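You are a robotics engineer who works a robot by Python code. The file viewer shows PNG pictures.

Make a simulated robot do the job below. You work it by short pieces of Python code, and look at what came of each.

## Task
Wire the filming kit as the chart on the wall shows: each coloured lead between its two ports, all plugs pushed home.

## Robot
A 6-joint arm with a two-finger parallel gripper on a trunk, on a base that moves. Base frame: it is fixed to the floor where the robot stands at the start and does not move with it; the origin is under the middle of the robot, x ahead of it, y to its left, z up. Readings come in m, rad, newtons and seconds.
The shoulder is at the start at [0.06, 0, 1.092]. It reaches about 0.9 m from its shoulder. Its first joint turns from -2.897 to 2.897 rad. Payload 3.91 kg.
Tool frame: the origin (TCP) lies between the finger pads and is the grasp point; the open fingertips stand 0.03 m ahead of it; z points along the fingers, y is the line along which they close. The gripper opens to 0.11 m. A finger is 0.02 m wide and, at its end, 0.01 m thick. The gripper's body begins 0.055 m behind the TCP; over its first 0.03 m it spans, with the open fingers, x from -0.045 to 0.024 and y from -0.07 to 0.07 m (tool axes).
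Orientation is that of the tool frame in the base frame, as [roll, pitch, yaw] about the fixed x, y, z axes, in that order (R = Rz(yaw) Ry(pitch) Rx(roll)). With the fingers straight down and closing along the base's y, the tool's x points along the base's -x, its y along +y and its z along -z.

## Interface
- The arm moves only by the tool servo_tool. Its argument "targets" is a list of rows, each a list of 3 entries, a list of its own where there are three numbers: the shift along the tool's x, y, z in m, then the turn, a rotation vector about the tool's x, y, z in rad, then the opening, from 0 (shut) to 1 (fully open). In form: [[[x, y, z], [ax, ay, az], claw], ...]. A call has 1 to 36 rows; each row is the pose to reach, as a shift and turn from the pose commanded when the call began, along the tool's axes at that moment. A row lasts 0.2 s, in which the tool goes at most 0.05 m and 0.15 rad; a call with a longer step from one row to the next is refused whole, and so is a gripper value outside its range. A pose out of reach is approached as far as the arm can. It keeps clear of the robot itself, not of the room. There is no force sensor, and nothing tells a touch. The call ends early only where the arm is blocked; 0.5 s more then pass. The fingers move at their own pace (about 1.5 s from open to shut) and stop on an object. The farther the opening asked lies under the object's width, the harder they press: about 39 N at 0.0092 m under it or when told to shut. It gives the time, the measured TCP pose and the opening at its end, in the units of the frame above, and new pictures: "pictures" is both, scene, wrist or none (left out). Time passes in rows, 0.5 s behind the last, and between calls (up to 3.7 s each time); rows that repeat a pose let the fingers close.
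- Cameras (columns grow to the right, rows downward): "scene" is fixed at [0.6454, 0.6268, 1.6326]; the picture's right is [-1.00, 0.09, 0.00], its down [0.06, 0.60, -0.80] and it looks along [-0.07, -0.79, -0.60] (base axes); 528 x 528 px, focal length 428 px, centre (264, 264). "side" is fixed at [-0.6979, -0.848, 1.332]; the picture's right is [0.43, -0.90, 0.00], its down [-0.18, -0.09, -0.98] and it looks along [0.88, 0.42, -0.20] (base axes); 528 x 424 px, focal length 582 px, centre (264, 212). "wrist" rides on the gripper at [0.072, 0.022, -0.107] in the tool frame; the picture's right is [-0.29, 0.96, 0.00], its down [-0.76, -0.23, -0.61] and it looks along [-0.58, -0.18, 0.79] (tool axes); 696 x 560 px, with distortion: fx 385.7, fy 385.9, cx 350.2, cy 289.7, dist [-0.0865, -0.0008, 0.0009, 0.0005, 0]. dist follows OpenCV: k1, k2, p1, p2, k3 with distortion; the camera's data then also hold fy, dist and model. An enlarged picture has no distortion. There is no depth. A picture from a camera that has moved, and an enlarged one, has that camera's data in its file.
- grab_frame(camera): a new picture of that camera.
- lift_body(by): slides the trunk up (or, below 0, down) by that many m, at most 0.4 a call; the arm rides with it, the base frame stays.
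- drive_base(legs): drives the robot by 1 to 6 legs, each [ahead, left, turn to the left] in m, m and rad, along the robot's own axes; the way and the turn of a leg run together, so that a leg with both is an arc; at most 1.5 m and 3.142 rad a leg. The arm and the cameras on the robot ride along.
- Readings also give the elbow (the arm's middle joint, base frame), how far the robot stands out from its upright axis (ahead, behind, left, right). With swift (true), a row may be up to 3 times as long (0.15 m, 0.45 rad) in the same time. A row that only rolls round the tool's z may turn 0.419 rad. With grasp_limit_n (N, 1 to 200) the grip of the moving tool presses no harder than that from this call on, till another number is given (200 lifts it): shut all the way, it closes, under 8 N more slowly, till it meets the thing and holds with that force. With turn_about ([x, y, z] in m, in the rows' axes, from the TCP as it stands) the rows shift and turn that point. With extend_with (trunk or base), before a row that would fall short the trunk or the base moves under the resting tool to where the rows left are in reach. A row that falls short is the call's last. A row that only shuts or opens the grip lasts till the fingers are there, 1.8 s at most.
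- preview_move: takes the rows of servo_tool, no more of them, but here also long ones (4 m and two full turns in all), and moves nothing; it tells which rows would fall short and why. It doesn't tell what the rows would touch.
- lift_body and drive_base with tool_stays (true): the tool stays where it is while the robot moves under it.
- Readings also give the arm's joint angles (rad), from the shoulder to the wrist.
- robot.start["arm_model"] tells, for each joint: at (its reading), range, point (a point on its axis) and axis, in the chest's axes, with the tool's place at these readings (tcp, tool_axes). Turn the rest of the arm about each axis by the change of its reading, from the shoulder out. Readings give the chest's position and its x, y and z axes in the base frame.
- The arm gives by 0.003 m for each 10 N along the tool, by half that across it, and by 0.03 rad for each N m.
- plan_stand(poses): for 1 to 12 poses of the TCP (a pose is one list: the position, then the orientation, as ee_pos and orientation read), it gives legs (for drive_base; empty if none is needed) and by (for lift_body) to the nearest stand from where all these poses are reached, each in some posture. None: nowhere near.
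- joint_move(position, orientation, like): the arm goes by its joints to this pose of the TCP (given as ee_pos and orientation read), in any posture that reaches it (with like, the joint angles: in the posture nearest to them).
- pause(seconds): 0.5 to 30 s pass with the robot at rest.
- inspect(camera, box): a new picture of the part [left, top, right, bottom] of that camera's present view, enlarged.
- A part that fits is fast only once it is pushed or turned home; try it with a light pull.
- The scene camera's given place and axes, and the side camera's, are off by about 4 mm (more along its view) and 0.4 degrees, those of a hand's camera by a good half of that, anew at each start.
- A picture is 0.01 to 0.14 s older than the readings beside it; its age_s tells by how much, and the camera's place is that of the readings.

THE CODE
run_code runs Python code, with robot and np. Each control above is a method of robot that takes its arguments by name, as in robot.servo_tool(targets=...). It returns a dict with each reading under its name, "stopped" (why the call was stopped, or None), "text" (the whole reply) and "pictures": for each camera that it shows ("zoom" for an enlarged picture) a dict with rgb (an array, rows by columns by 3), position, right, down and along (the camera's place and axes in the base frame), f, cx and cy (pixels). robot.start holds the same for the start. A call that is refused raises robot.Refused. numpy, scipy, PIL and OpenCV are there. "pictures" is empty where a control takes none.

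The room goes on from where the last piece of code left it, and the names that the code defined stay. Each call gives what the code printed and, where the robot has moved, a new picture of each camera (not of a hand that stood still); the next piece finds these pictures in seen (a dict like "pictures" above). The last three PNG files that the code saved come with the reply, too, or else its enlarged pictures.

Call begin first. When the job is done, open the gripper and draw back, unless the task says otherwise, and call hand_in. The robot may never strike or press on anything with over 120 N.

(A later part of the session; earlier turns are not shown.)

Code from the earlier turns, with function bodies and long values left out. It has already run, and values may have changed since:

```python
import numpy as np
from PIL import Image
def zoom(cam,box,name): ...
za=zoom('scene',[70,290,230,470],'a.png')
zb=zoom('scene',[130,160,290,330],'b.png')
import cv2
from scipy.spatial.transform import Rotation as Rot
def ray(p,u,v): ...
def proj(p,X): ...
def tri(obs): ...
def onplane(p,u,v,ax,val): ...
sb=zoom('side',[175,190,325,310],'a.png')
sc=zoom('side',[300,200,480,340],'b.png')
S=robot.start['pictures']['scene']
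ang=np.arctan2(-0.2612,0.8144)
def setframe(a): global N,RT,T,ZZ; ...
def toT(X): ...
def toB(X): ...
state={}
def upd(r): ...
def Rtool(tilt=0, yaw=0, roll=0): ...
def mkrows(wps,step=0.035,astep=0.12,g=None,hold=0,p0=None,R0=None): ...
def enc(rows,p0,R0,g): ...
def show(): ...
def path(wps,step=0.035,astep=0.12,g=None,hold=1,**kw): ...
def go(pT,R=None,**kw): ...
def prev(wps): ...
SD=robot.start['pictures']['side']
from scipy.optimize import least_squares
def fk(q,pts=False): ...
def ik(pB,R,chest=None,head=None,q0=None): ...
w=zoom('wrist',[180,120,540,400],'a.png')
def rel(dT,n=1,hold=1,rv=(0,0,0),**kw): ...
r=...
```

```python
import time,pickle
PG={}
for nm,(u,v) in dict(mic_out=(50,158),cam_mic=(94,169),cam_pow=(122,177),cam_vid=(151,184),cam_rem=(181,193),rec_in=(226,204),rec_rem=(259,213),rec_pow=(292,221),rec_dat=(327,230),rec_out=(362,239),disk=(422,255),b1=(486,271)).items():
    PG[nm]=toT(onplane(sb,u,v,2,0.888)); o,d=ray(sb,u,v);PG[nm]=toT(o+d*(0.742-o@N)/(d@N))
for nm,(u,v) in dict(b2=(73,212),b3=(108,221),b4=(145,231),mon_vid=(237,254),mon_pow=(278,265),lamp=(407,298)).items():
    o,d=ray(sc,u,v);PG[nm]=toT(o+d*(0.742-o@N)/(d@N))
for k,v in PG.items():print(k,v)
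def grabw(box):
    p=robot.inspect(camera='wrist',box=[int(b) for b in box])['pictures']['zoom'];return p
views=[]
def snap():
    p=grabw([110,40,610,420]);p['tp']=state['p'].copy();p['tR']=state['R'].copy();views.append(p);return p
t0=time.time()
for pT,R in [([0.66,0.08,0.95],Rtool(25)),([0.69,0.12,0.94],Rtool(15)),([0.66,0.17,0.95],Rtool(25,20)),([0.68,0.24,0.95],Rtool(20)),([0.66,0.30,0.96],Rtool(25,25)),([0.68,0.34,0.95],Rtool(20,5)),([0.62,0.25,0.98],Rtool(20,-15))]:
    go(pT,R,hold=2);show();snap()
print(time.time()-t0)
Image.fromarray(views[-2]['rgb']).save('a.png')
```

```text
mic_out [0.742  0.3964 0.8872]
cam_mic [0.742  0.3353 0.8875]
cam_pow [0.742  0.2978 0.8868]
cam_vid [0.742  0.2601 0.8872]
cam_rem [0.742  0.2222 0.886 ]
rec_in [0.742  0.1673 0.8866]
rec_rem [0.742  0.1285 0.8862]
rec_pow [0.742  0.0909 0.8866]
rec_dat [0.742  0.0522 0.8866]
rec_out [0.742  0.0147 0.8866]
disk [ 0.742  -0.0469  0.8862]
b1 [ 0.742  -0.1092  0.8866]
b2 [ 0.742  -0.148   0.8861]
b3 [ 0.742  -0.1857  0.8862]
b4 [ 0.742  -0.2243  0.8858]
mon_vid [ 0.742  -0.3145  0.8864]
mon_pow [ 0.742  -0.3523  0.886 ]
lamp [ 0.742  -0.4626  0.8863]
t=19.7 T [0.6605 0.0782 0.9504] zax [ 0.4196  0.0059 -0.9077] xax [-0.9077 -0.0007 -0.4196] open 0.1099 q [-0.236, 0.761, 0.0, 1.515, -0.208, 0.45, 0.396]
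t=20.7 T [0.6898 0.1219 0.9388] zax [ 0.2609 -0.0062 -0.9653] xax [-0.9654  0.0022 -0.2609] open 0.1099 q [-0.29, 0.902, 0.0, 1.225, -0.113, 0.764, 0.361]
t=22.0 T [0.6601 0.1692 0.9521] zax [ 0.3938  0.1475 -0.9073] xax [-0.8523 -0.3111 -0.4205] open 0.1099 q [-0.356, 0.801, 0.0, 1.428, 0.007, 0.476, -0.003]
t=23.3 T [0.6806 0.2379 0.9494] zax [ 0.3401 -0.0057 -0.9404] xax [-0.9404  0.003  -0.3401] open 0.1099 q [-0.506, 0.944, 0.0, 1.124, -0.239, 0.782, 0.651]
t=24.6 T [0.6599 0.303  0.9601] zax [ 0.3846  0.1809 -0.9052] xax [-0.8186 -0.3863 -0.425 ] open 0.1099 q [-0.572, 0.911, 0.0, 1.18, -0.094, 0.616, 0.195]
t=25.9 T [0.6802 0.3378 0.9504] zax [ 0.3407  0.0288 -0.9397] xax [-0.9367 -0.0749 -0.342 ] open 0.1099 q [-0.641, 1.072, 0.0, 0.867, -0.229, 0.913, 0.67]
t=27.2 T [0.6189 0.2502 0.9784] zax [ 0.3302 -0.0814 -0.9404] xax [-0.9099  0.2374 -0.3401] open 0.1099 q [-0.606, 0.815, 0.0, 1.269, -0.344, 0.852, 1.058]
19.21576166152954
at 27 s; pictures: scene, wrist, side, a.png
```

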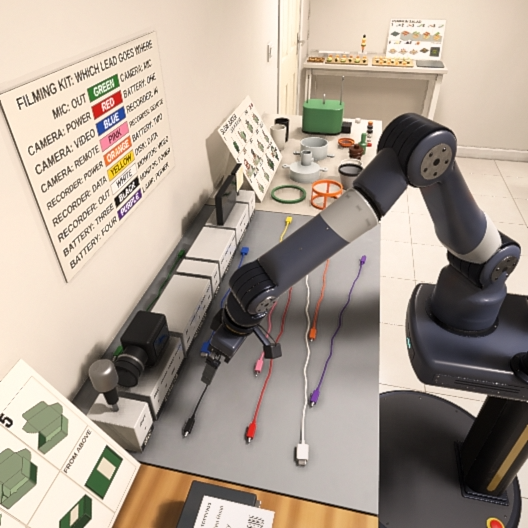

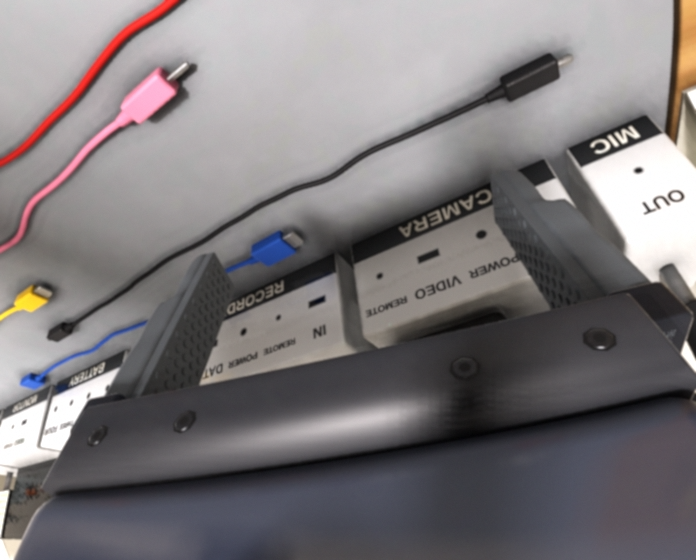

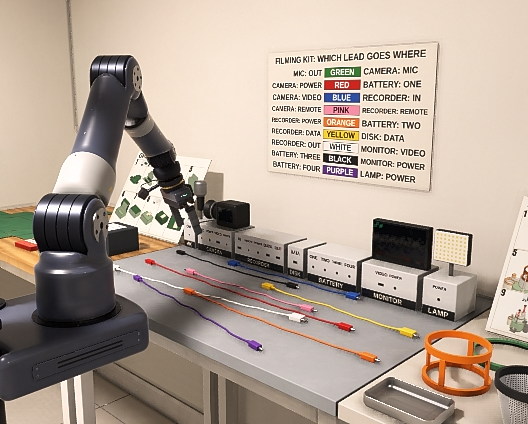

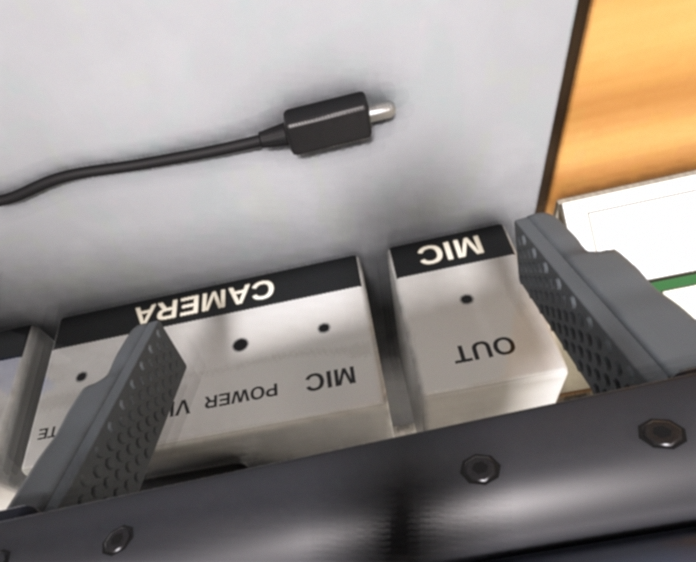

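```python
for pT,R in [([0.68,0.02,0.95],Rtool(20,-20)),([0.66,-0.04,0.94],Rtool(30,10)),([0.69,-0.10,0.94],Rtool(15)),([0.66,-0.17,0.95],Rtool(25,25)),([0.68,-0.17,0.94],Rtool(20,-5,10)),([0.60,-0.2,0.97],Rtool(25,-15)),([0.68,-0.27,0.95],Rtool(20)),([0.68,-0.34,0.94],Rtool(20,-20)),([0.67,-0.40,0.95],Rtool(20,5)),([0.66,-0.43,0.95],Rtool(25,-15)),([0.60,-0.36,0.98],Rtool(20,0))]:
    go(pT,R,hold=2);snap()
show()
from scipy import ndimage as ndi
def findport(p,X,rad=0.007,dbg=False):
    """centroid of the dark port near the projection of X (T frame)"""
    uv=proj(p,toB(X));d=(toB(X)-p['position'])@p['along']
    if d<0.03: return None
    s=p['f']/d;w=int(s*0.017)+3
    g=p['rgb'].astype(float).mean(2);H,W=g.shape
    u0,v0=int(round(uv[0])),int(round(uv[1]))
    if not(0<=u0<W and 0<=v0<H): return None
    x0,y0=max(0,u0-w),max(0,v0-w);c=g[y0:v0+w+1,x0:u0+w+1]
    bg=np.percentile(c,70)
    if bg<90: return None
    lab,n=ndi.label(c<0.5*(bg+40));best=None
    for i in range(1,n+1):
        m=lab==i
        if m[0].any() or m[-1].any() or m[:,0].any() or m[:,-1].any(): continue
        a=m.sum()/s**2*1e6
        if a<4 or a>110: continue
        hull=cv2.convexHull(np.argwhere(m)[:,::-1].astype(np.int32));hm=np.zeros(m.shape,np.uint8);cv2.fillConvexPoly(hm,hull,1)
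        if m.sum()/hm.sum()<0.88: continue
        k=max(2,int(s*0.001));md=ndi.binary_dilation(m,iterations=k);ring=ndi.binary_dilation(md,iterations=2)&~md
        b=np.median(c[ring]);lo=np.percentile(c[m],20)
        if c[ring].min()<0.65*b: continue
        wt=np.clip((0.7*b-c)/(0.7*b-1.3*lo),0,1)*md
        cy,cx=ndi.center_of_mass(wt);e=np.hypot(cx+x0-uv[0],cy+y0-uv[1])/s
        if e<rad and (best is None or e<best[2]): best=(cx+x0,cy+y0,e,a)
    return best
OBS=[]
for i,p in enumerate(views):
    s=''
    for k,X in PG.items():
        b=findport(p,X)
        if b: OBS.append((i,k,b[0],b[1]));s+=' %s(%.1f,%d)'%(k,b[2]*1e3,b[3])
    print(i,s)
```

```text
t=43.3 T [ 0.5999 -0.3594  0.9814] zax [ 0.3466 -0.0024 -0.938 ] xax [-0.938   0.0021 -0.3467] open 0.1099 q [0.672, 0.815, 0.0, 1.264, 0.3, 0.805, -0.853]
0 
1 
2 
3 
4 
5 
6 
7 
8 
9 
10  disk(5.2,59) b1(5.8,26) b2(6.5,32)
11  disk(6.3,66)
12 
13  b2(5.2,29) b4(7.0,35)
14 
15  mon_pow(5.9,34)
16 
17  b3(5.2,30)
at 43 s; pictures: scene, wrist, side, 072_zoom.png, 074_zoom.png, 076_zoom.png
```

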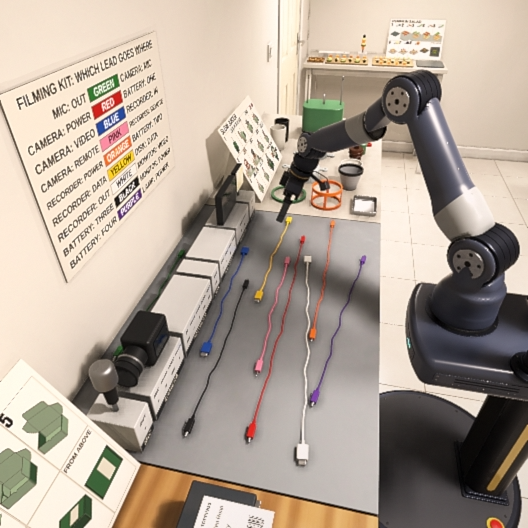

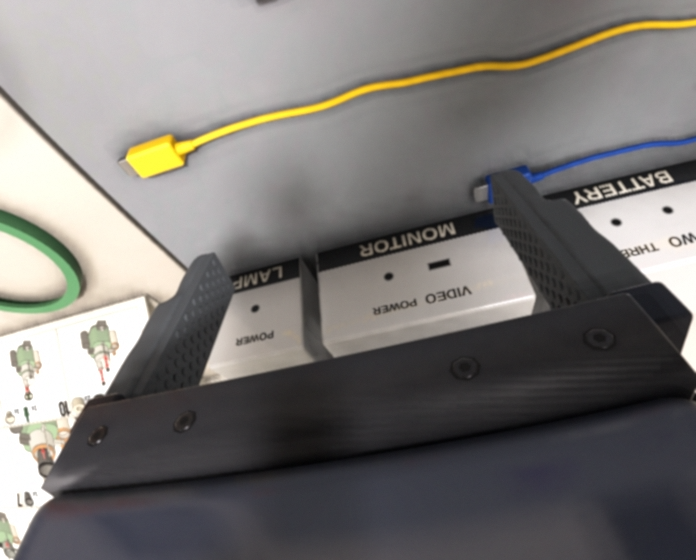

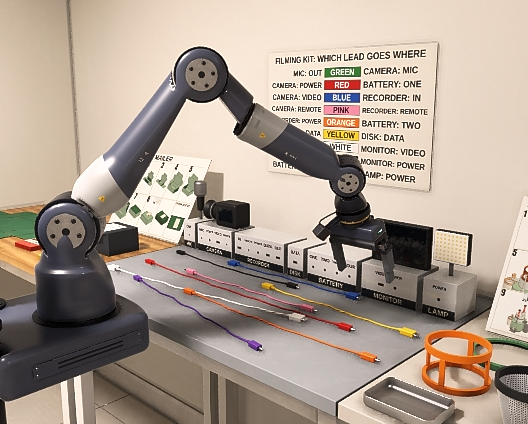

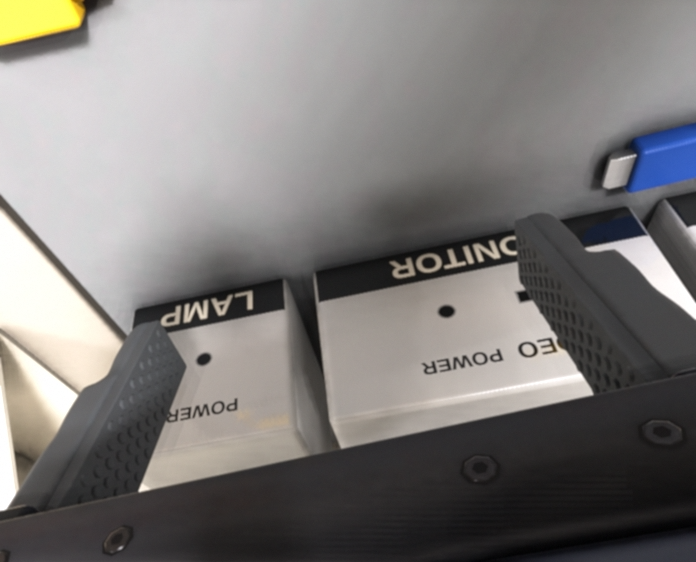

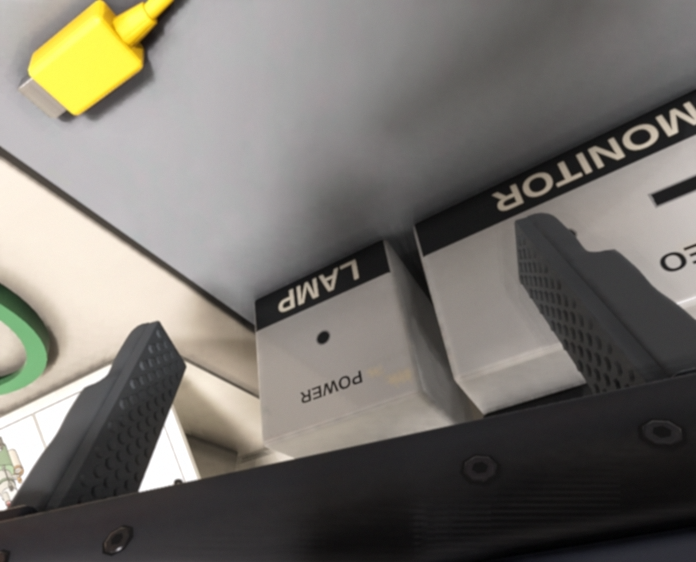

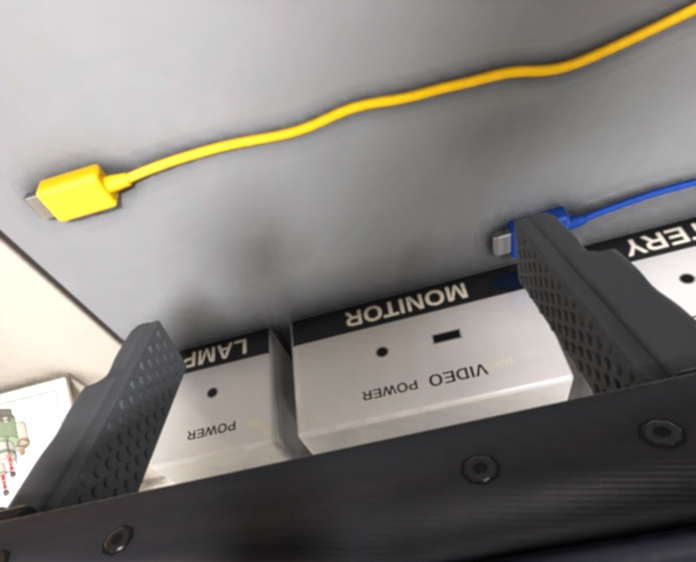

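```python
def findport(p,X,rad=0.007,win=None):
    uv=proj(p,toB(X));d=(toB(X)-p['position'])@p['along']
    if d<0.03: return None
    s=p['f']/d;w=int(s*(win or rad+0.012))+3
    g=p['rgb'].astype(float).mean(2);H,W=g.shape
    u0,v0=int(round(uv[0])),int(round(uv[1]))
    if not(0<=u0<W and 0<=v0<H): return None
    x0,y0=max(0,u0-w),max(0,v0-w);c=g[y0:v0+w+1,x0:u0+w+1]
    bg=np.percentile(c,80)
    if bg<80: return None
    lab,n=ndi.label(c<0.5*(bg+20));best=None
    for i in range(1,n+1):
        m=lab==i
        if m[0].any() or m[-1].any() or m[:,0].any() or m[:,-1].any(): continue
        a=m.sum()/s**2*1e6
        if a<4 or a>130: continue
        hull=cv2.convexHull(np.argwhere(m)[:,::-1].astype(np.int32));hm=np.zeros(m.shape,np.uint8);cv2.fillConvexPoly(hm,hull,1)
        if m.sum()/hm.sum()<0.86: continue
        k=max(2,int(round(s*0.001)));md=ndi.binary_dilation(m,iterations=k);ring=ndi.binary_dilation(md,iterations=2)&~md
        b=np.median(c[ring]);lo=np.percentile(c[m],20)
        if c[ring].min()<0.65*b or lo>0.45*b: continue
        wt=np.clip((0.75*b-c)/(0.75*b-1.2*lo),0,1)*md
        cy,cx=ndi.center_of_mass(wt);e=np.hypot(cx+x0-uv[0],cy+y0-uv[1])/s
        if e<rad and (best is None or e<best[2]): best=(cx+x0,cy+y0,e,a)
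    return best
def detect_all(PG,rad):
  OBS=[];ims=[]
  for i,p in enumerate(views):
    im=p['rgb'].copy()
    for k,X in PG.items():
        b=findport(p,X,rad);uv=proj(p,toB(X))
        if (toB(X)-p['position'])@p['along']>0.03: cv2.circle(im,tuple(int(a) for a in uv),4,(255,0,0),-1)
        if b: OBS.append((i,k,b[0],b[1]));cv2.circle(im,(int(b[0]),int(b[1])),12,(0,255,0),2)
    ims.append(cv2.resize(im,(278,225),interpolation=cv2.INTER_AREA))
  return OBS,ims
OBS,ims=detect_all(PG,0.014);print(len(OBS))
ims+=[np.zeros_like(ims[0])]*2
Image.fromarray(np.vstack([np.hstack(ims[i*4:i*4+4]) for i in range(5)])).save('a.png')
```

```text
69
at 43 s; pictures: a.png
```

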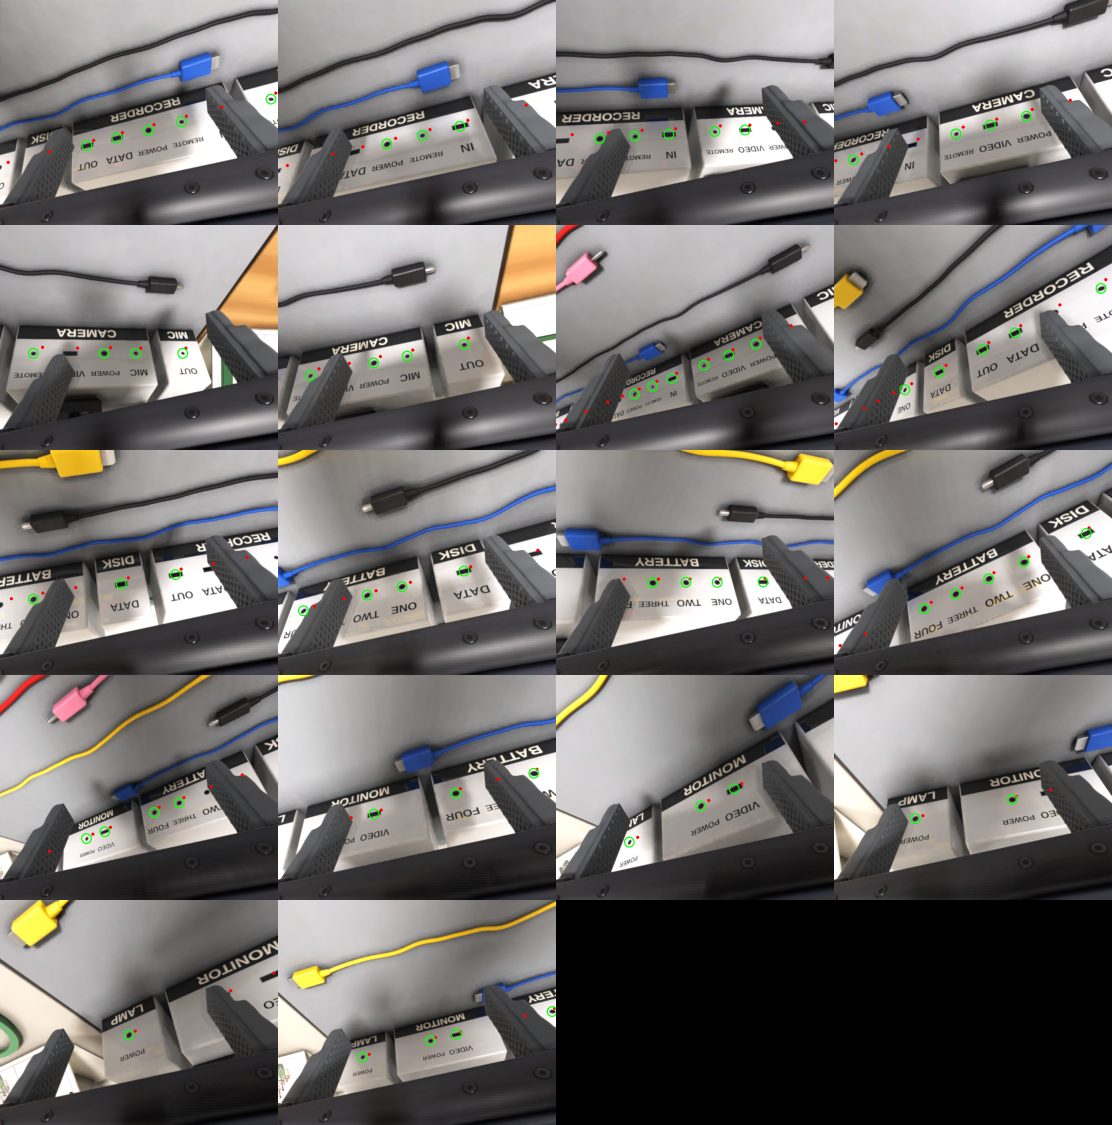

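```python
names=list(PG)
def camRt(p):
    R=np.stack([p['right'],p['down'],p['along']],1);U,_,Vt=np.linalg.svd(R);return U@Vt,np.array(p['position'],float)
def withpose(p,R,t):
    q=dict(p);q['position']=t;q['right'],q['down'],q['along']=R[:,0],R[:,1],R[:,2];return q
def corr(p,he,dv=None):
    R,t=camRt(p);t=t+R@he[:3];R=R@Rot.from_rotvec(he[3:6]).as_matrix()
    if dv is not None:
        dR=Rot.from_rotvec(dv[3:]).as_matrix();c=p['tp'];t=c+dR@(t-c)+dv[:3];R=dR@R
    return withpose(p,R,t)
def ba(OBS,views,zeq=True):
    nv=len(views)
    def unpack(x): return x[:6],x[6:6+54].reshape(18,3),x[60:].reshape(nv,6)
    def f(x):
        he,P,dv=unpack(x);cs=[corr(v,he,d) for v,d in zip(views,dv)]
        r=[(proj(cs[i],toB(P[names.index(k)]))-[u,v])/0.25 for i,k,u,v in OBS]
        return np.r_[np.ravel(r),he[:3]/0.0025,he[3:]/0.005,(dv[:,:3]/0.0007).ravel(),(dv[:,3:]/0.0015).ravel(),(P[:,2]-P[:,2].mean())/(0.0001 if zeq else 1)]
    x0=np.r_[np.zeros(6),np.ravel([PG[k] for k in names]),np.zeros(6*nv)]
    s=least_squares(f,x0,x_scale=1e-3)
    he,P,dv=unpack(s.x);cov=np.linalg.inv(s.jac.T@s.jac);sd=np.sqrt(np.diag(cov))
    print('rms px',np.sqrt(np.mean(s.fun[:2*len(OBS)]**2))*0.25,'dv',dv.std(0));print('he',he,sd[:6])
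    return he,P,dv,sd
he,P,dv,sd=ba(OBS,views)
for i,k in enumerate(names):print(k,P[i],sd[6+3*i:9+3*i],(P[i]-P[i-1])[1].round(4))
```

```text
rms px 0.053591401939641806 dv [0.0004 0.0004 0.0004 0.0004 0.0002 0.0004]
he [-0.0003  0.0005  0.0002  0.0005  0.0025  0.0027] [0.0008 0.0016 0.0011 0.002  0.0013 0.0008]
mic_out [0.7432 0.3903 0.8945] [0.0009 0.0009 0.0018] 0.8585
cam_mic [0.7424 0.3282 0.8945] [0.0009 0.0009 0.0018] -0.0621
cam_pow [0.7419 0.2901 0.8946] [0.0008 0.0009 0.0018] -0.0381
cam_vid [0.7415 0.2521 0.8945] [0.0008 0.0009 0.0018] -0.038
cam_rem [0.7411 0.214  0.8945] [0.0008 0.0008 0.0018] -0.0381
rec_in [0.7406 0.1591 0.8945] [0.0008 0.0009 0.0018] -0.0549
rec_rem [0.7402 0.1211 0.8946] [0.0008 0.0009 0.0018] -0.038
rec_pow [0.7399 0.0831 0.8946] [0.0008 0.0009 0.0018] -0.038
rec_dat [0.7395 0.045  0.8945] [0.0008 0.0009 0.0018] -0.0381
rec_out [0.7391 0.007  0.8945] [0.0008 0.0009 0.0018] -0.038
disk [ 0.7385 -0.055   0.8946] [0.0008 0.0009 0.0018] -0.062
b1 [ 0.7377 -0.1171  0.8946] [0.0008 0.0009 0.0018] -0.0621
b2 [ 0.7374 -0.1551  0.8945] [0.0008 0.0009 0.0018] -0.038
b3 [ 0.7369 -0.1931  0.8946] [0.0008 0.0008 0.0018] -0.038
b4 [ 0.7365 -0.2311  0.8945] [0.0008 0.0009 0.0018] -0.0381
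mon_vid [ 0.7356 -0.321   0.8945] [0.0008 0.0009 0.0018] -0.0899
mon_pow [ 0.7351 -0.3591  0.8946] [0.0008 0.0009 0.0018] -0.0381
lamp [ 0.734  -0.4682  0.8945] [0.0009 0.0009 0.0018] -0.1091
at 43 s; pictures: none, as the robot has not moved
```

```python
PB={k:toB(P[i]) for i,k in enumerate(names)}
sl=np.polyfit(P[:,1],P[:,0],1);print(sl,(P[:,0]-np.polyval(sl,P[:,1]))*1e3)
ang=ang-np.arctan(sl[0]);setframe(ang)
PORT={k:toT(v) for k,v in PB.items()}
NF=np.mean([v[0] for v in PORT.values()]);ZP=np.mean([v[2] for v in PORT.values()])
for k in PORT: PORT[k][0]=NF;PORT[k][2]=ZP
print(np.degrees(ang),NF,ZP,{k:round(v[1],4) for k,v in PORT.items()})
PG=PORT
HE=he.copy()
def wz(box):
    p=grabw(box);p['tp']=state['p'].copy();p['tR']=state['R'].copy();return corr(p,HE)
def t2b(p,X): return p['tp']+np.atleast_2d(X)@p['tR'].T
def grip(g,n=3,**kw):
    state['g']=g
    return upd(robot.servo_tool(targets=[[[0,0,0],[0,0,0],float(g)]]*n,**kw))
fv=[]
for g,nm in [(0.5,'a.png'),(0.2,'b.png'),(0.0,'c.png')]:
    r=grip(g);p=wz([265,150,475,320]);p['open']=r['opening'];fv.append(p);print(r['opening'])
    im=p['rgb'].copy()
    for sy in (1,-1):
        for X in [[0.01,0,0.03],[-0.01,0,0.03],[0.01,0,0],[-0.01,0,0],[0.01,sy*0.01,0.03]]:
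            uv=proj(p,t2b(p,np.array(X)+[0,sy*r['opening']/2,0]));cv2.circle(im,tuple(int(round(a)) for a in uv),3,(255,0,0),-1)
    Image.fromarray(im).save(nm)
```

```text
[0.0105 0.739 ] [ 0.1368 -0.0046 -0.1122 -0.1456 -0.1265 -0.0077 -0.038   0.0939  0.1202  0.1017  0.0841 -0.0561  0.0896 -0.0025 -0.0315 -0.0141 -0.0451 -0.0423]
-18.38346909172945 0.7389157446400879 0.8945498843334262 {'mic_out': np.float64(0.3981), 'cam_mic': np.float64(0.3359), 'cam_pow': np.float64(0.2978), 'cam_vid': np.float64(0.2599), 'cam_rem': np.float64(0.2218), 'rec_in': np.float64(0.1668), 'rec_rem': np.float64(0.1288), 'rec_pow': np.float64(0.0908), 'rec_dat': np.float64(0.0528), 'rec_out': np.float64(0.0148), 'disk': np.float64(-0.0472), 'b1': np.float64(-0.1094), 'b2': np.float64(-0.1474), 'b3': np.float64(-0.1853), 'b4': np.float64(-0.2234), 'mon_vid': np.float64(-0.3133), 'mon_pow': np.float64(-0.3514), 'lamp': np.float64(-0.4605)}
0.0548
0.0218
0.0
at 47 s; pictures: scene, wrist, side, a.png, b.png, c.png
```

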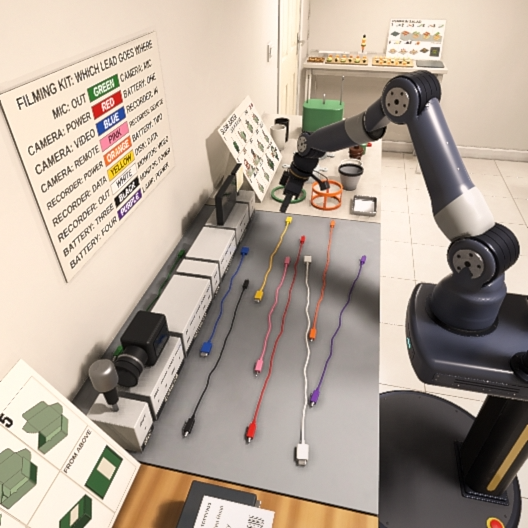

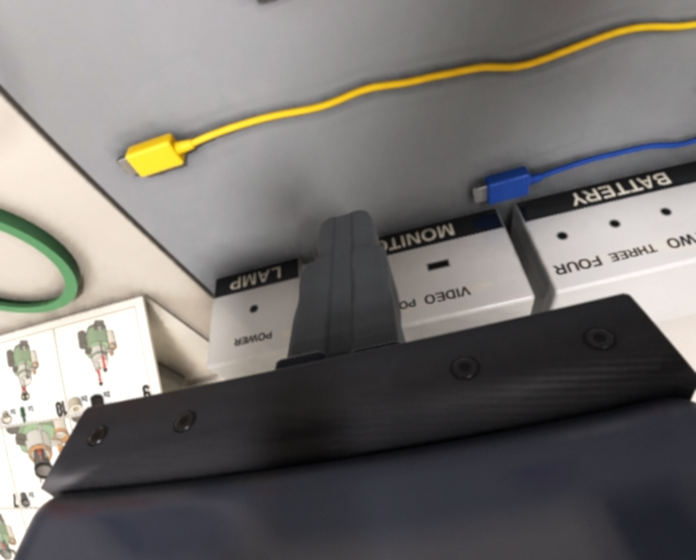

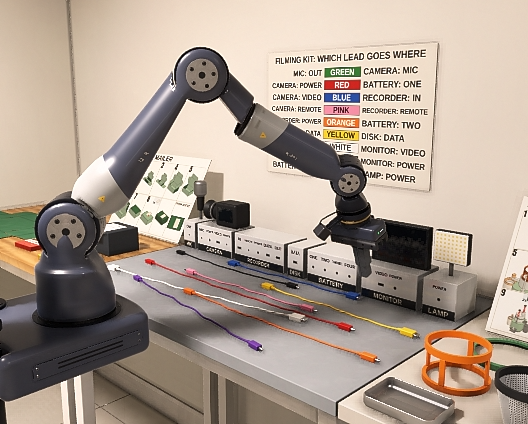

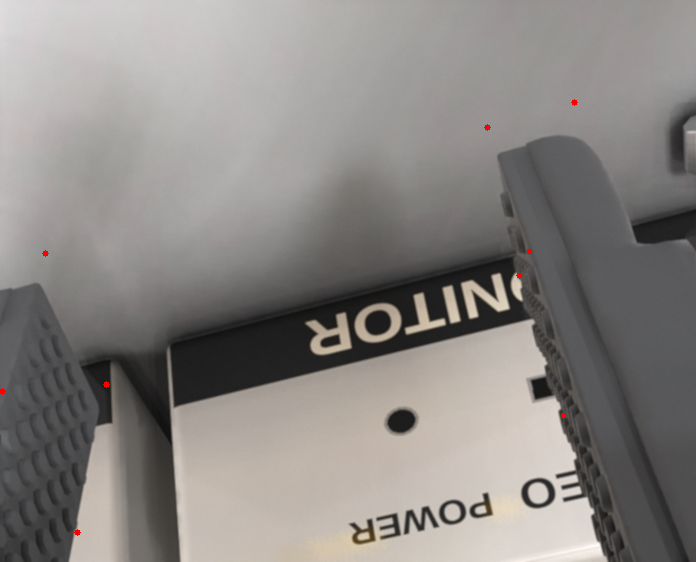

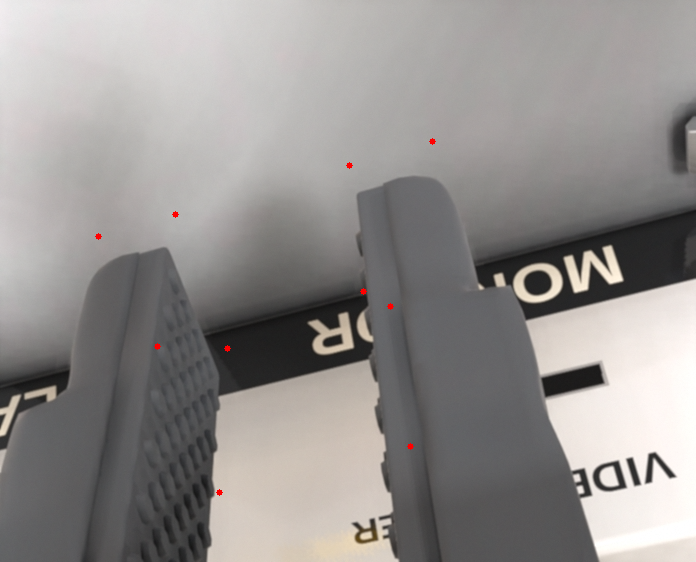

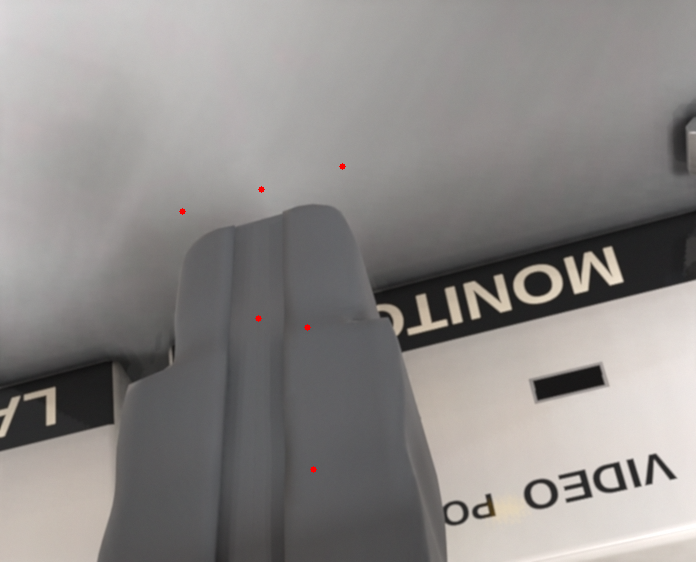

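```python
def intool(p):
    R,t=camRt(p);return withpose(p,p['tR'].T@R,p['tR'].T@(t-p['tp']))
def shifted(p,dy):
    q=intool(p);q['position']=q['position']-np.array([0,dy,0]);return q
v0=corr(views[-1],HE)
print('cam in tool',intool(v0)['position'])
for nm,obs in dict(Lp=[(shifted(fv[0],-.0274),39,284),(shifted(fv[1],-.0109),167,248),(shifted(v0,-.055),159,322)],
   Lm=[(shifted(fv[0],-.0274),99,412),(shifted(fv[1],-.0109),219,378),(shifted(v0,-.055),186,364)],
   Rp=[(shifted(fv[0],.0274),498,153),(shifted(fv[1],.0109),357,193),(shifted(v0,.055),515,219)],
   both=[(shifted(fv[0],-.0274),39,284),(shifted(fv[1],-.0109),167,248),(shifted(fv[0],.0274),498,153),(shifted(fv[1],.0109),357,193)]).items():
    print(nm,tri(obs))
def onface(p,u,v,n=None):
    o,d=ray(p,u,v);return toT(o+d*((NF if n is None else n)-o@N)/(d@N))
for u,v in [(169,343),(340,300),(175,405),(401,421),(690,213)]: print(onface(fv[0],u,v))
print(onface(fv[2],530,380),onface(fv[2],606,362),onface(fv[2],609,387),onface(fv[2],535,405))
```

```text
cam in tool [ 0.0714  0.0215 -0.1069]
Lp (array([ 0.0071, -0.002 ,  0.0282]), [0.0002, 0.0003, 0.0003])
Lm (array([-0.0119, -0.0018,  0.0279]), [0.0007, 0.0008, 0.0014])
Rp (array([0.0091, 0.0003, 0.0249]), [0.0002, 0.0005, 0.0007])
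both (array([0.0101, 0.0002, 0.0218]), [0.0004, 0.0007, 0.0002, 0.0003])
[ 0.7389 -0.4065  0.8552]
[ 0.7389 -0.3615  0.8554]
[ 0.7389 -0.4061  0.8749]
[ 0.7389 -0.3522  0.8952]
[ 0.7389 -0.2758  0.8563]
[ 0.7389 -0.321   0.892 ] [ 0.7389 -0.3037  0.8921] [ 0.7389 -0.3047  0.8988] [ 0.7389 -0.3214  0.899 ]
at 47 s; pictures: none, as the robot has not moved
```

```python
W0=seen['wrist'];W0=dict(W0);W0['tp']=state['p'].copy();W0['tR']=state['R'].copy();W0=intool(corr(W0,HE))
for u,v in [(90,405),(628,294),(45,490),(694,393)]: print(onplane(W0,u,v,0,0.024),onplane(W0,u,v,2,-0.055))
ZT=0.8546
def full():
    p=dict(robot.grab_frame(camera='wrist')['pictures']['wrist']);p['tp']=state['p'].copy();p['tR']=state['R'].copy();return corr(p,HE)
grip(1.0)
hv=[]
for pT,R,nm in [([0.76,-0.25,1.15],Rtool(10),'a.png'),([0.80,-0.02,1.13],Rtool(8),'b.png'),([0.76,0.22,1.15],Rtool(10),'c.png')]:
    if not hv: go([0.6,-0.3,1.15],Rtool(10))
    go(pT,R,hold=2);show();p=wz([120,0,600,390]);hv.append(p);Image.fromarray(p['rgb']).save(nm)
```

```text
[ 0.024  -0.0508 -0.0621] [ 0.0168 -0.0617 -0.055 ]
[ 0.024   0.0529 -0.0628] [ 0.016   0.0583 -0.055 ]
[ 0.024  -0.0502 -0.0809] [-0.02   -0.1163 -0.055 ]
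[ 0.024   0.0511 -0.082 ] [-0.0238  0.0816 -0.055 ]
t=52.9 T [ 0.7625 -0.2506  1.1491] zax [ 0.1712  0.0026 -0.9852] xax [-0.9852 -0.0003 -0.1712] open 0.1101 q [0.358, 1.124, 0.0, 0.131, 0.061, 1.723, -0.337]
t=54.9 T [ 0.8004 -0.0219  1.1306] zax [ 0.1425 -0.0028 -0.9898] xax [-0.9898  0.0017 -0.1425] open 0.1101 q [-0.007, 1.141, 0.0, 0.152, -0.003, 1.707, 0.014]
t=57.2 T [0.7586 0.2219 1.1458] zax [ 0.1731  0.0015 -0.9849] xax [-0.9849  0.0007 -0.1731] open 0.1101 q [-0.386, 1.183, 0.0, 0.021, -0.068, 1.773, 0.377]
at 57 s; pictures: scene, wrist, side, a.png, b.png, c.png
```

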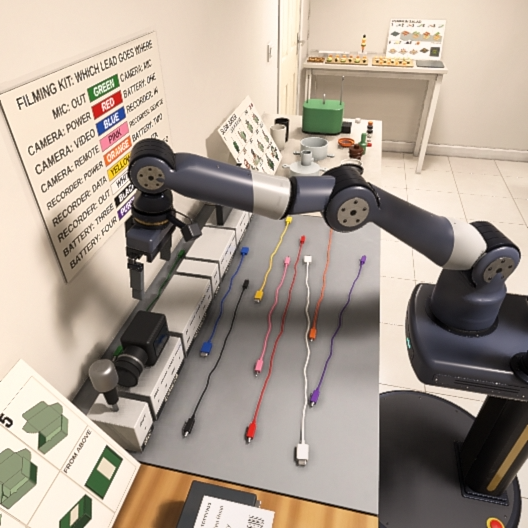

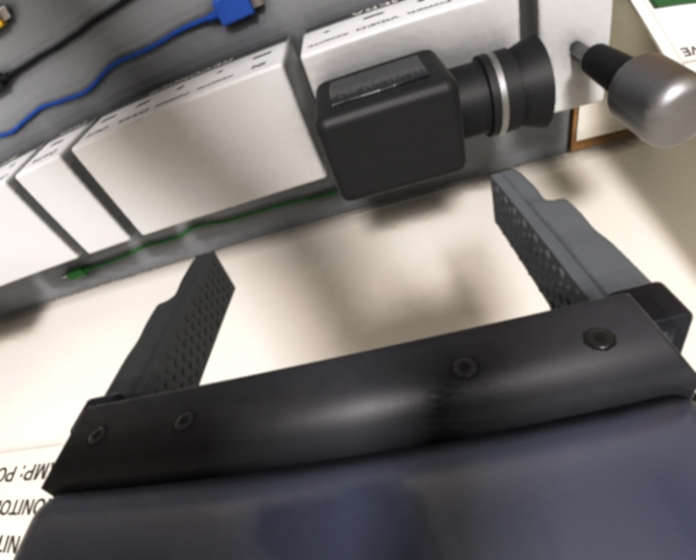

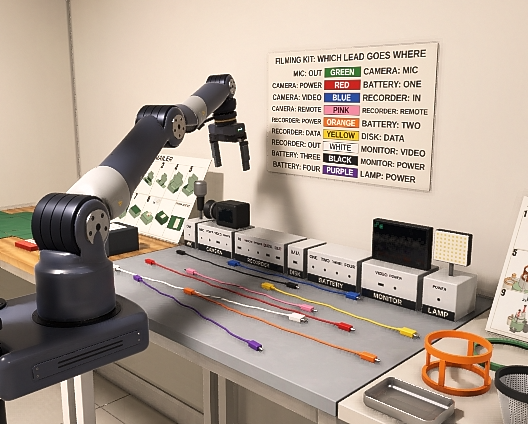

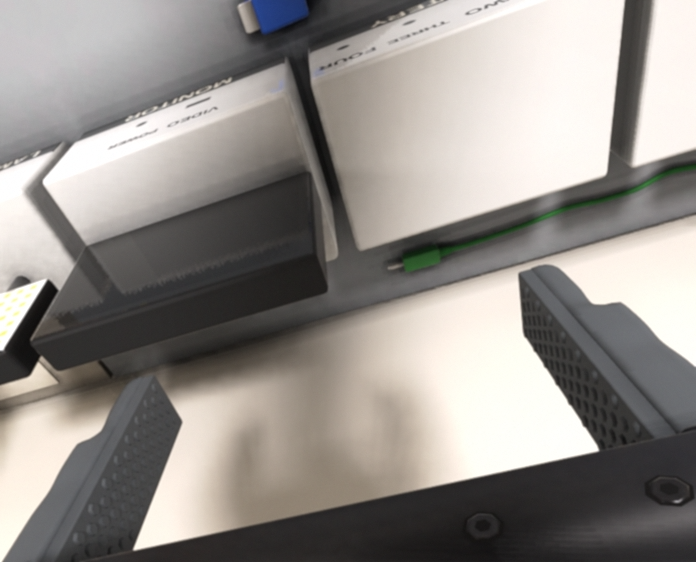

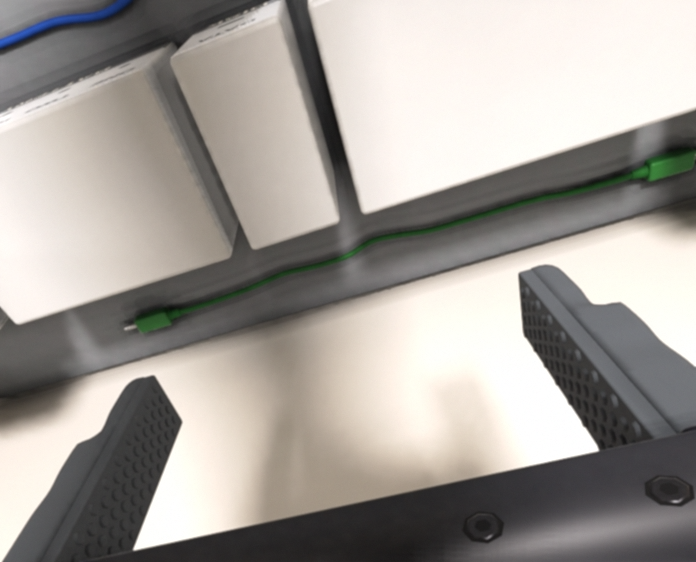

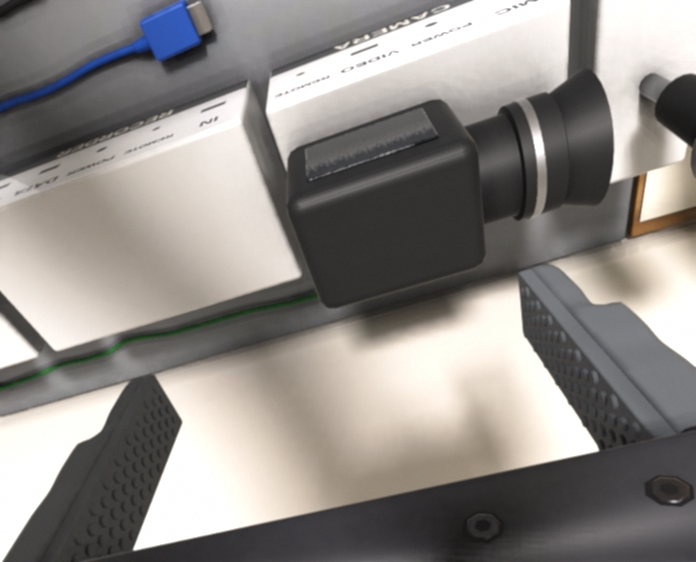

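```python
go([0.6,0.1,1.15],Rtool(10))
def pz(p,u,v,z): return toT(onplane(p,u,v,2,z))
def tr(*o):
    X,e=tri(o);return toT(X),e
print('batt back R',tr((hv[0],358,251),(hv[1],18,324)))
print('batt back L',tr((hv[0],607,176),(hv[1],229,259)))
print('rec back R',tr((hv[1],364,213),(hv[2],52,350)))
print('green R',tr((hv[0],422,260),(hv[1],154,321)),pz(hv[0],422,260,ZT+.008))
print('green L',pz(hv[1],670,166,ZT+.008))
print('green cable',[pz(hv[1],u,v,ZT+.002).round(3) for u,v in [(200,308),(290,273),(345,259),(375,240),(450,227),(540,200),(620,179)]])
print('wall',[pz(hv[1],u,v,ZT).round(3) for u,v in [(100,372),(300,312),(600,228)]],[pz(hv[0],u,v,ZT).round(3) for u,v in [(400,297),(640,231)]],pz(hv[2],600,243,ZT))
print('front top',onface(hv[1],172,58),onface(hv[0],313,82),onface(hv[2],246,120))
print('monitor',pz(hv[0],310,173,ZT+.085),pz(hv[0],88,246,ZT+.085))
print('camera base',pz(hv[2],300,148,ZT+.085),pz(hv[2],440,101,ZT+.085))
X=tri([(za,237,60),(sb,262,45)]);print(toT(X[0]),X[1])
X=tri([(za,262,222),(sb,147,121)]);print(toT(X[0]),X[1])
print('mic',pz(hv[2],648,85,ZT+.085), toT(tri([(S,104,372),(SD,200,186)])[0]))
print('mon top',toT(tri([(zb,281,97),(sc,214,63)])[0]))
Image.fromarray(zoom('scene',[200,40,360,200],'a.png')['rgb']);
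```

```text
batt back R (array([ 0.8383, -0.2425,  0.9375]), [0.0008, 0.0008])
batt back L (array([ 0.8371, -0.0896,  0.9421]), [0.0004, 0.0004])
rec back R (array([ 0.8363, -0.0054,  0.9404]), [0.0005, 0.0005])
green R (array([ 0.9022, -0.1973,  0.8642]), [0.0009, 0.0009]) [ 0.9042 -0.1972  0.8626]
green L [0.9027 0.2048 0.8626]
green cable [array([ 0.906, -0.158,  0.857]), array([ 0.899, -0.076,  0.857]), array([ 0.902, -0.03 ,  0.857]), array([ 0.894, -0.004,  0.857]), array([0.902, 0.053, 0.857]), array([0.902, 0.119, 0.857]), array([0.904, 0.175, 0.857])]
wall [array([ 0.939, -0.278,  0.855]), array([ 0.937, -0.081,  0.855]), array([0.939, 0.164, 0.855])] [array([ 0.939, -0.221,  0.855]), array([ 0.941, -0.017,  0.855])] [0.9371 0.4195 0.8546]
front top [ 0.7389 -0.0713  0.9446] [ 0.7389 -0.2408  0.9493] [0.7389 0.1921 0.9549]
monitor [ 0.7826 -0.2568  0.9396] [ 0.7811 -0.4025  0.9396]
camera base [0.7642 0.2121 0.9396] [0.7652 0.2899 0.9396]
[0.819  0.2117 1.0056] [0.0001, 0.0001]
[0.7678 0.2986 0.9367] [0.005, 0.005]
mic [0.7913 0.3968 0.9396] [0.7869 0.4016 1.0406]
mon top [ 0.7976 -0.2515  1.0395]
at 59 s; pictures: scene, wrist, side, a.png
```

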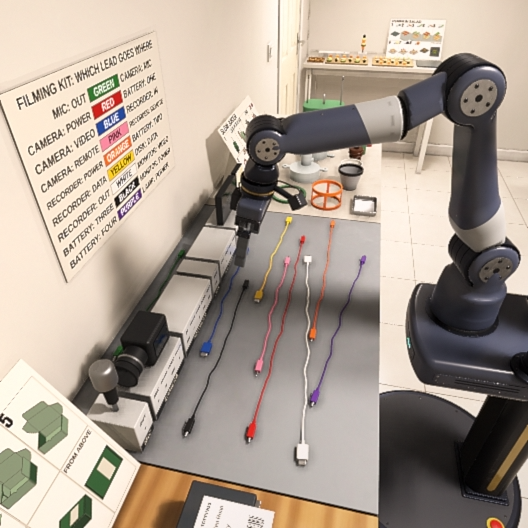

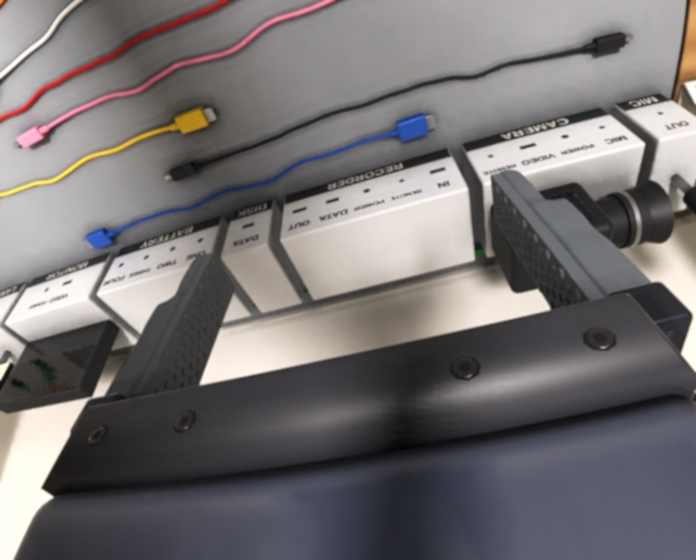

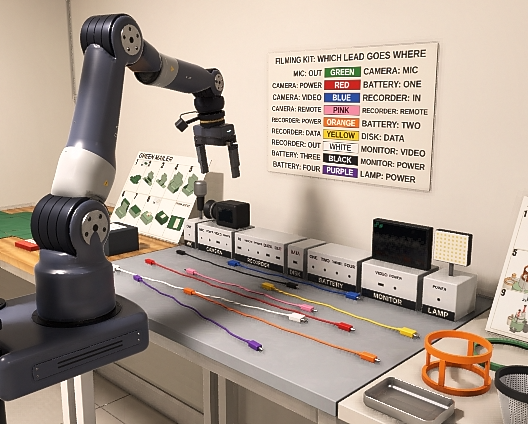

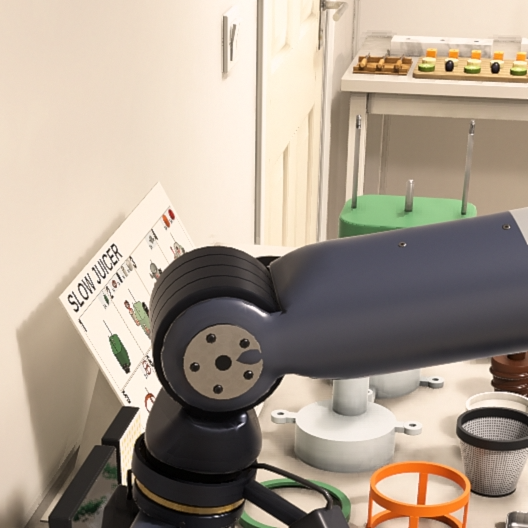

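```python
def zat(XT,size=0.075,cam='wrist',p0=None):
    """zoom on T-frame point; size = width of field in m"""
    if cam=='wrist':
        c=dict(robot.start['pictures']['wrist']);c['position']=state['p']+state['R']@CAMT[1];R=state['R']@CAMT[0];c['right'],c['down'],c['along']=R.T;Wd,Hd=696,560
    else:
        c=robot.start['pictures'][cam];Hd,Wd=c['rgb'].shape[:2]
    uv=proj(c,toB(XT));d=(toB(XT)-c['position'])@c['along'];w=max(size*c['f']/d,Wd/6);h=w*Hd/Wd
    l=np.clip(uv[0]-w/2,0,Wd-w);t=np.clip(uv[1]-h/2,0,Hd-h);box=[int(l),int(t),int(l+w),int(t+h)]
    return wz(box) if cam=='wrist' else robot.inspect(camera=cam,box=box)['pictures']['zoom']
CAMT=camRt(intool(v0))
def save(p,nm): Image.fromarray(p['rgb'] if isinstance(p,dict) else p).save(nm)
pv=[];X0=np.array([0.674,-0.106,ZT+0.006])
for pT,R,nm in [([0.66,-0.10,0.97],Rtool(15,-30),'a.png'),([0.66,-0.14,0.945],Rtool(5,-75),'b.png'),([0.66,-0.09,0.94],Rtool(15,-90),'c.png')]:
    go(pT,R,hold=2);show();p=zat(X0);pv.append(p);save(p,nm)
```

```text
t=61.2 T [ 0.6582 -0.1039  0.9708] zax [ 0.22   -0.1332 -0.9664] xax [-0.8373  0.4825 -0.2571] open 0.1101 q [0.101, 0.756, 0.0, 1.393, -0.161, 0.764, 0.529]
t=63.1 T [ 0.6607 -0.1394  0.9459] zax [ 0.021  -0.0823 -0.9964] xax [-0.2533  0.9637 -0.0849] open 0.1101 q [0.18, 0.897, 0.0, 1.192, -0.091, 1.019, 1.189]
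t=64.1 T [ 0.6583 -0.0884  0.9405] zax [ 0.0046 -0.26   -0.9656] xax [-0.0001  0.9656 -0.26  ] open 0.1101 q [0.019, 0.902, 0.0, 1.225, -0.311, 1.028, 1.721]
at 64 s; pictures: scene, wrist, side, a.png, b.png, c.png
```

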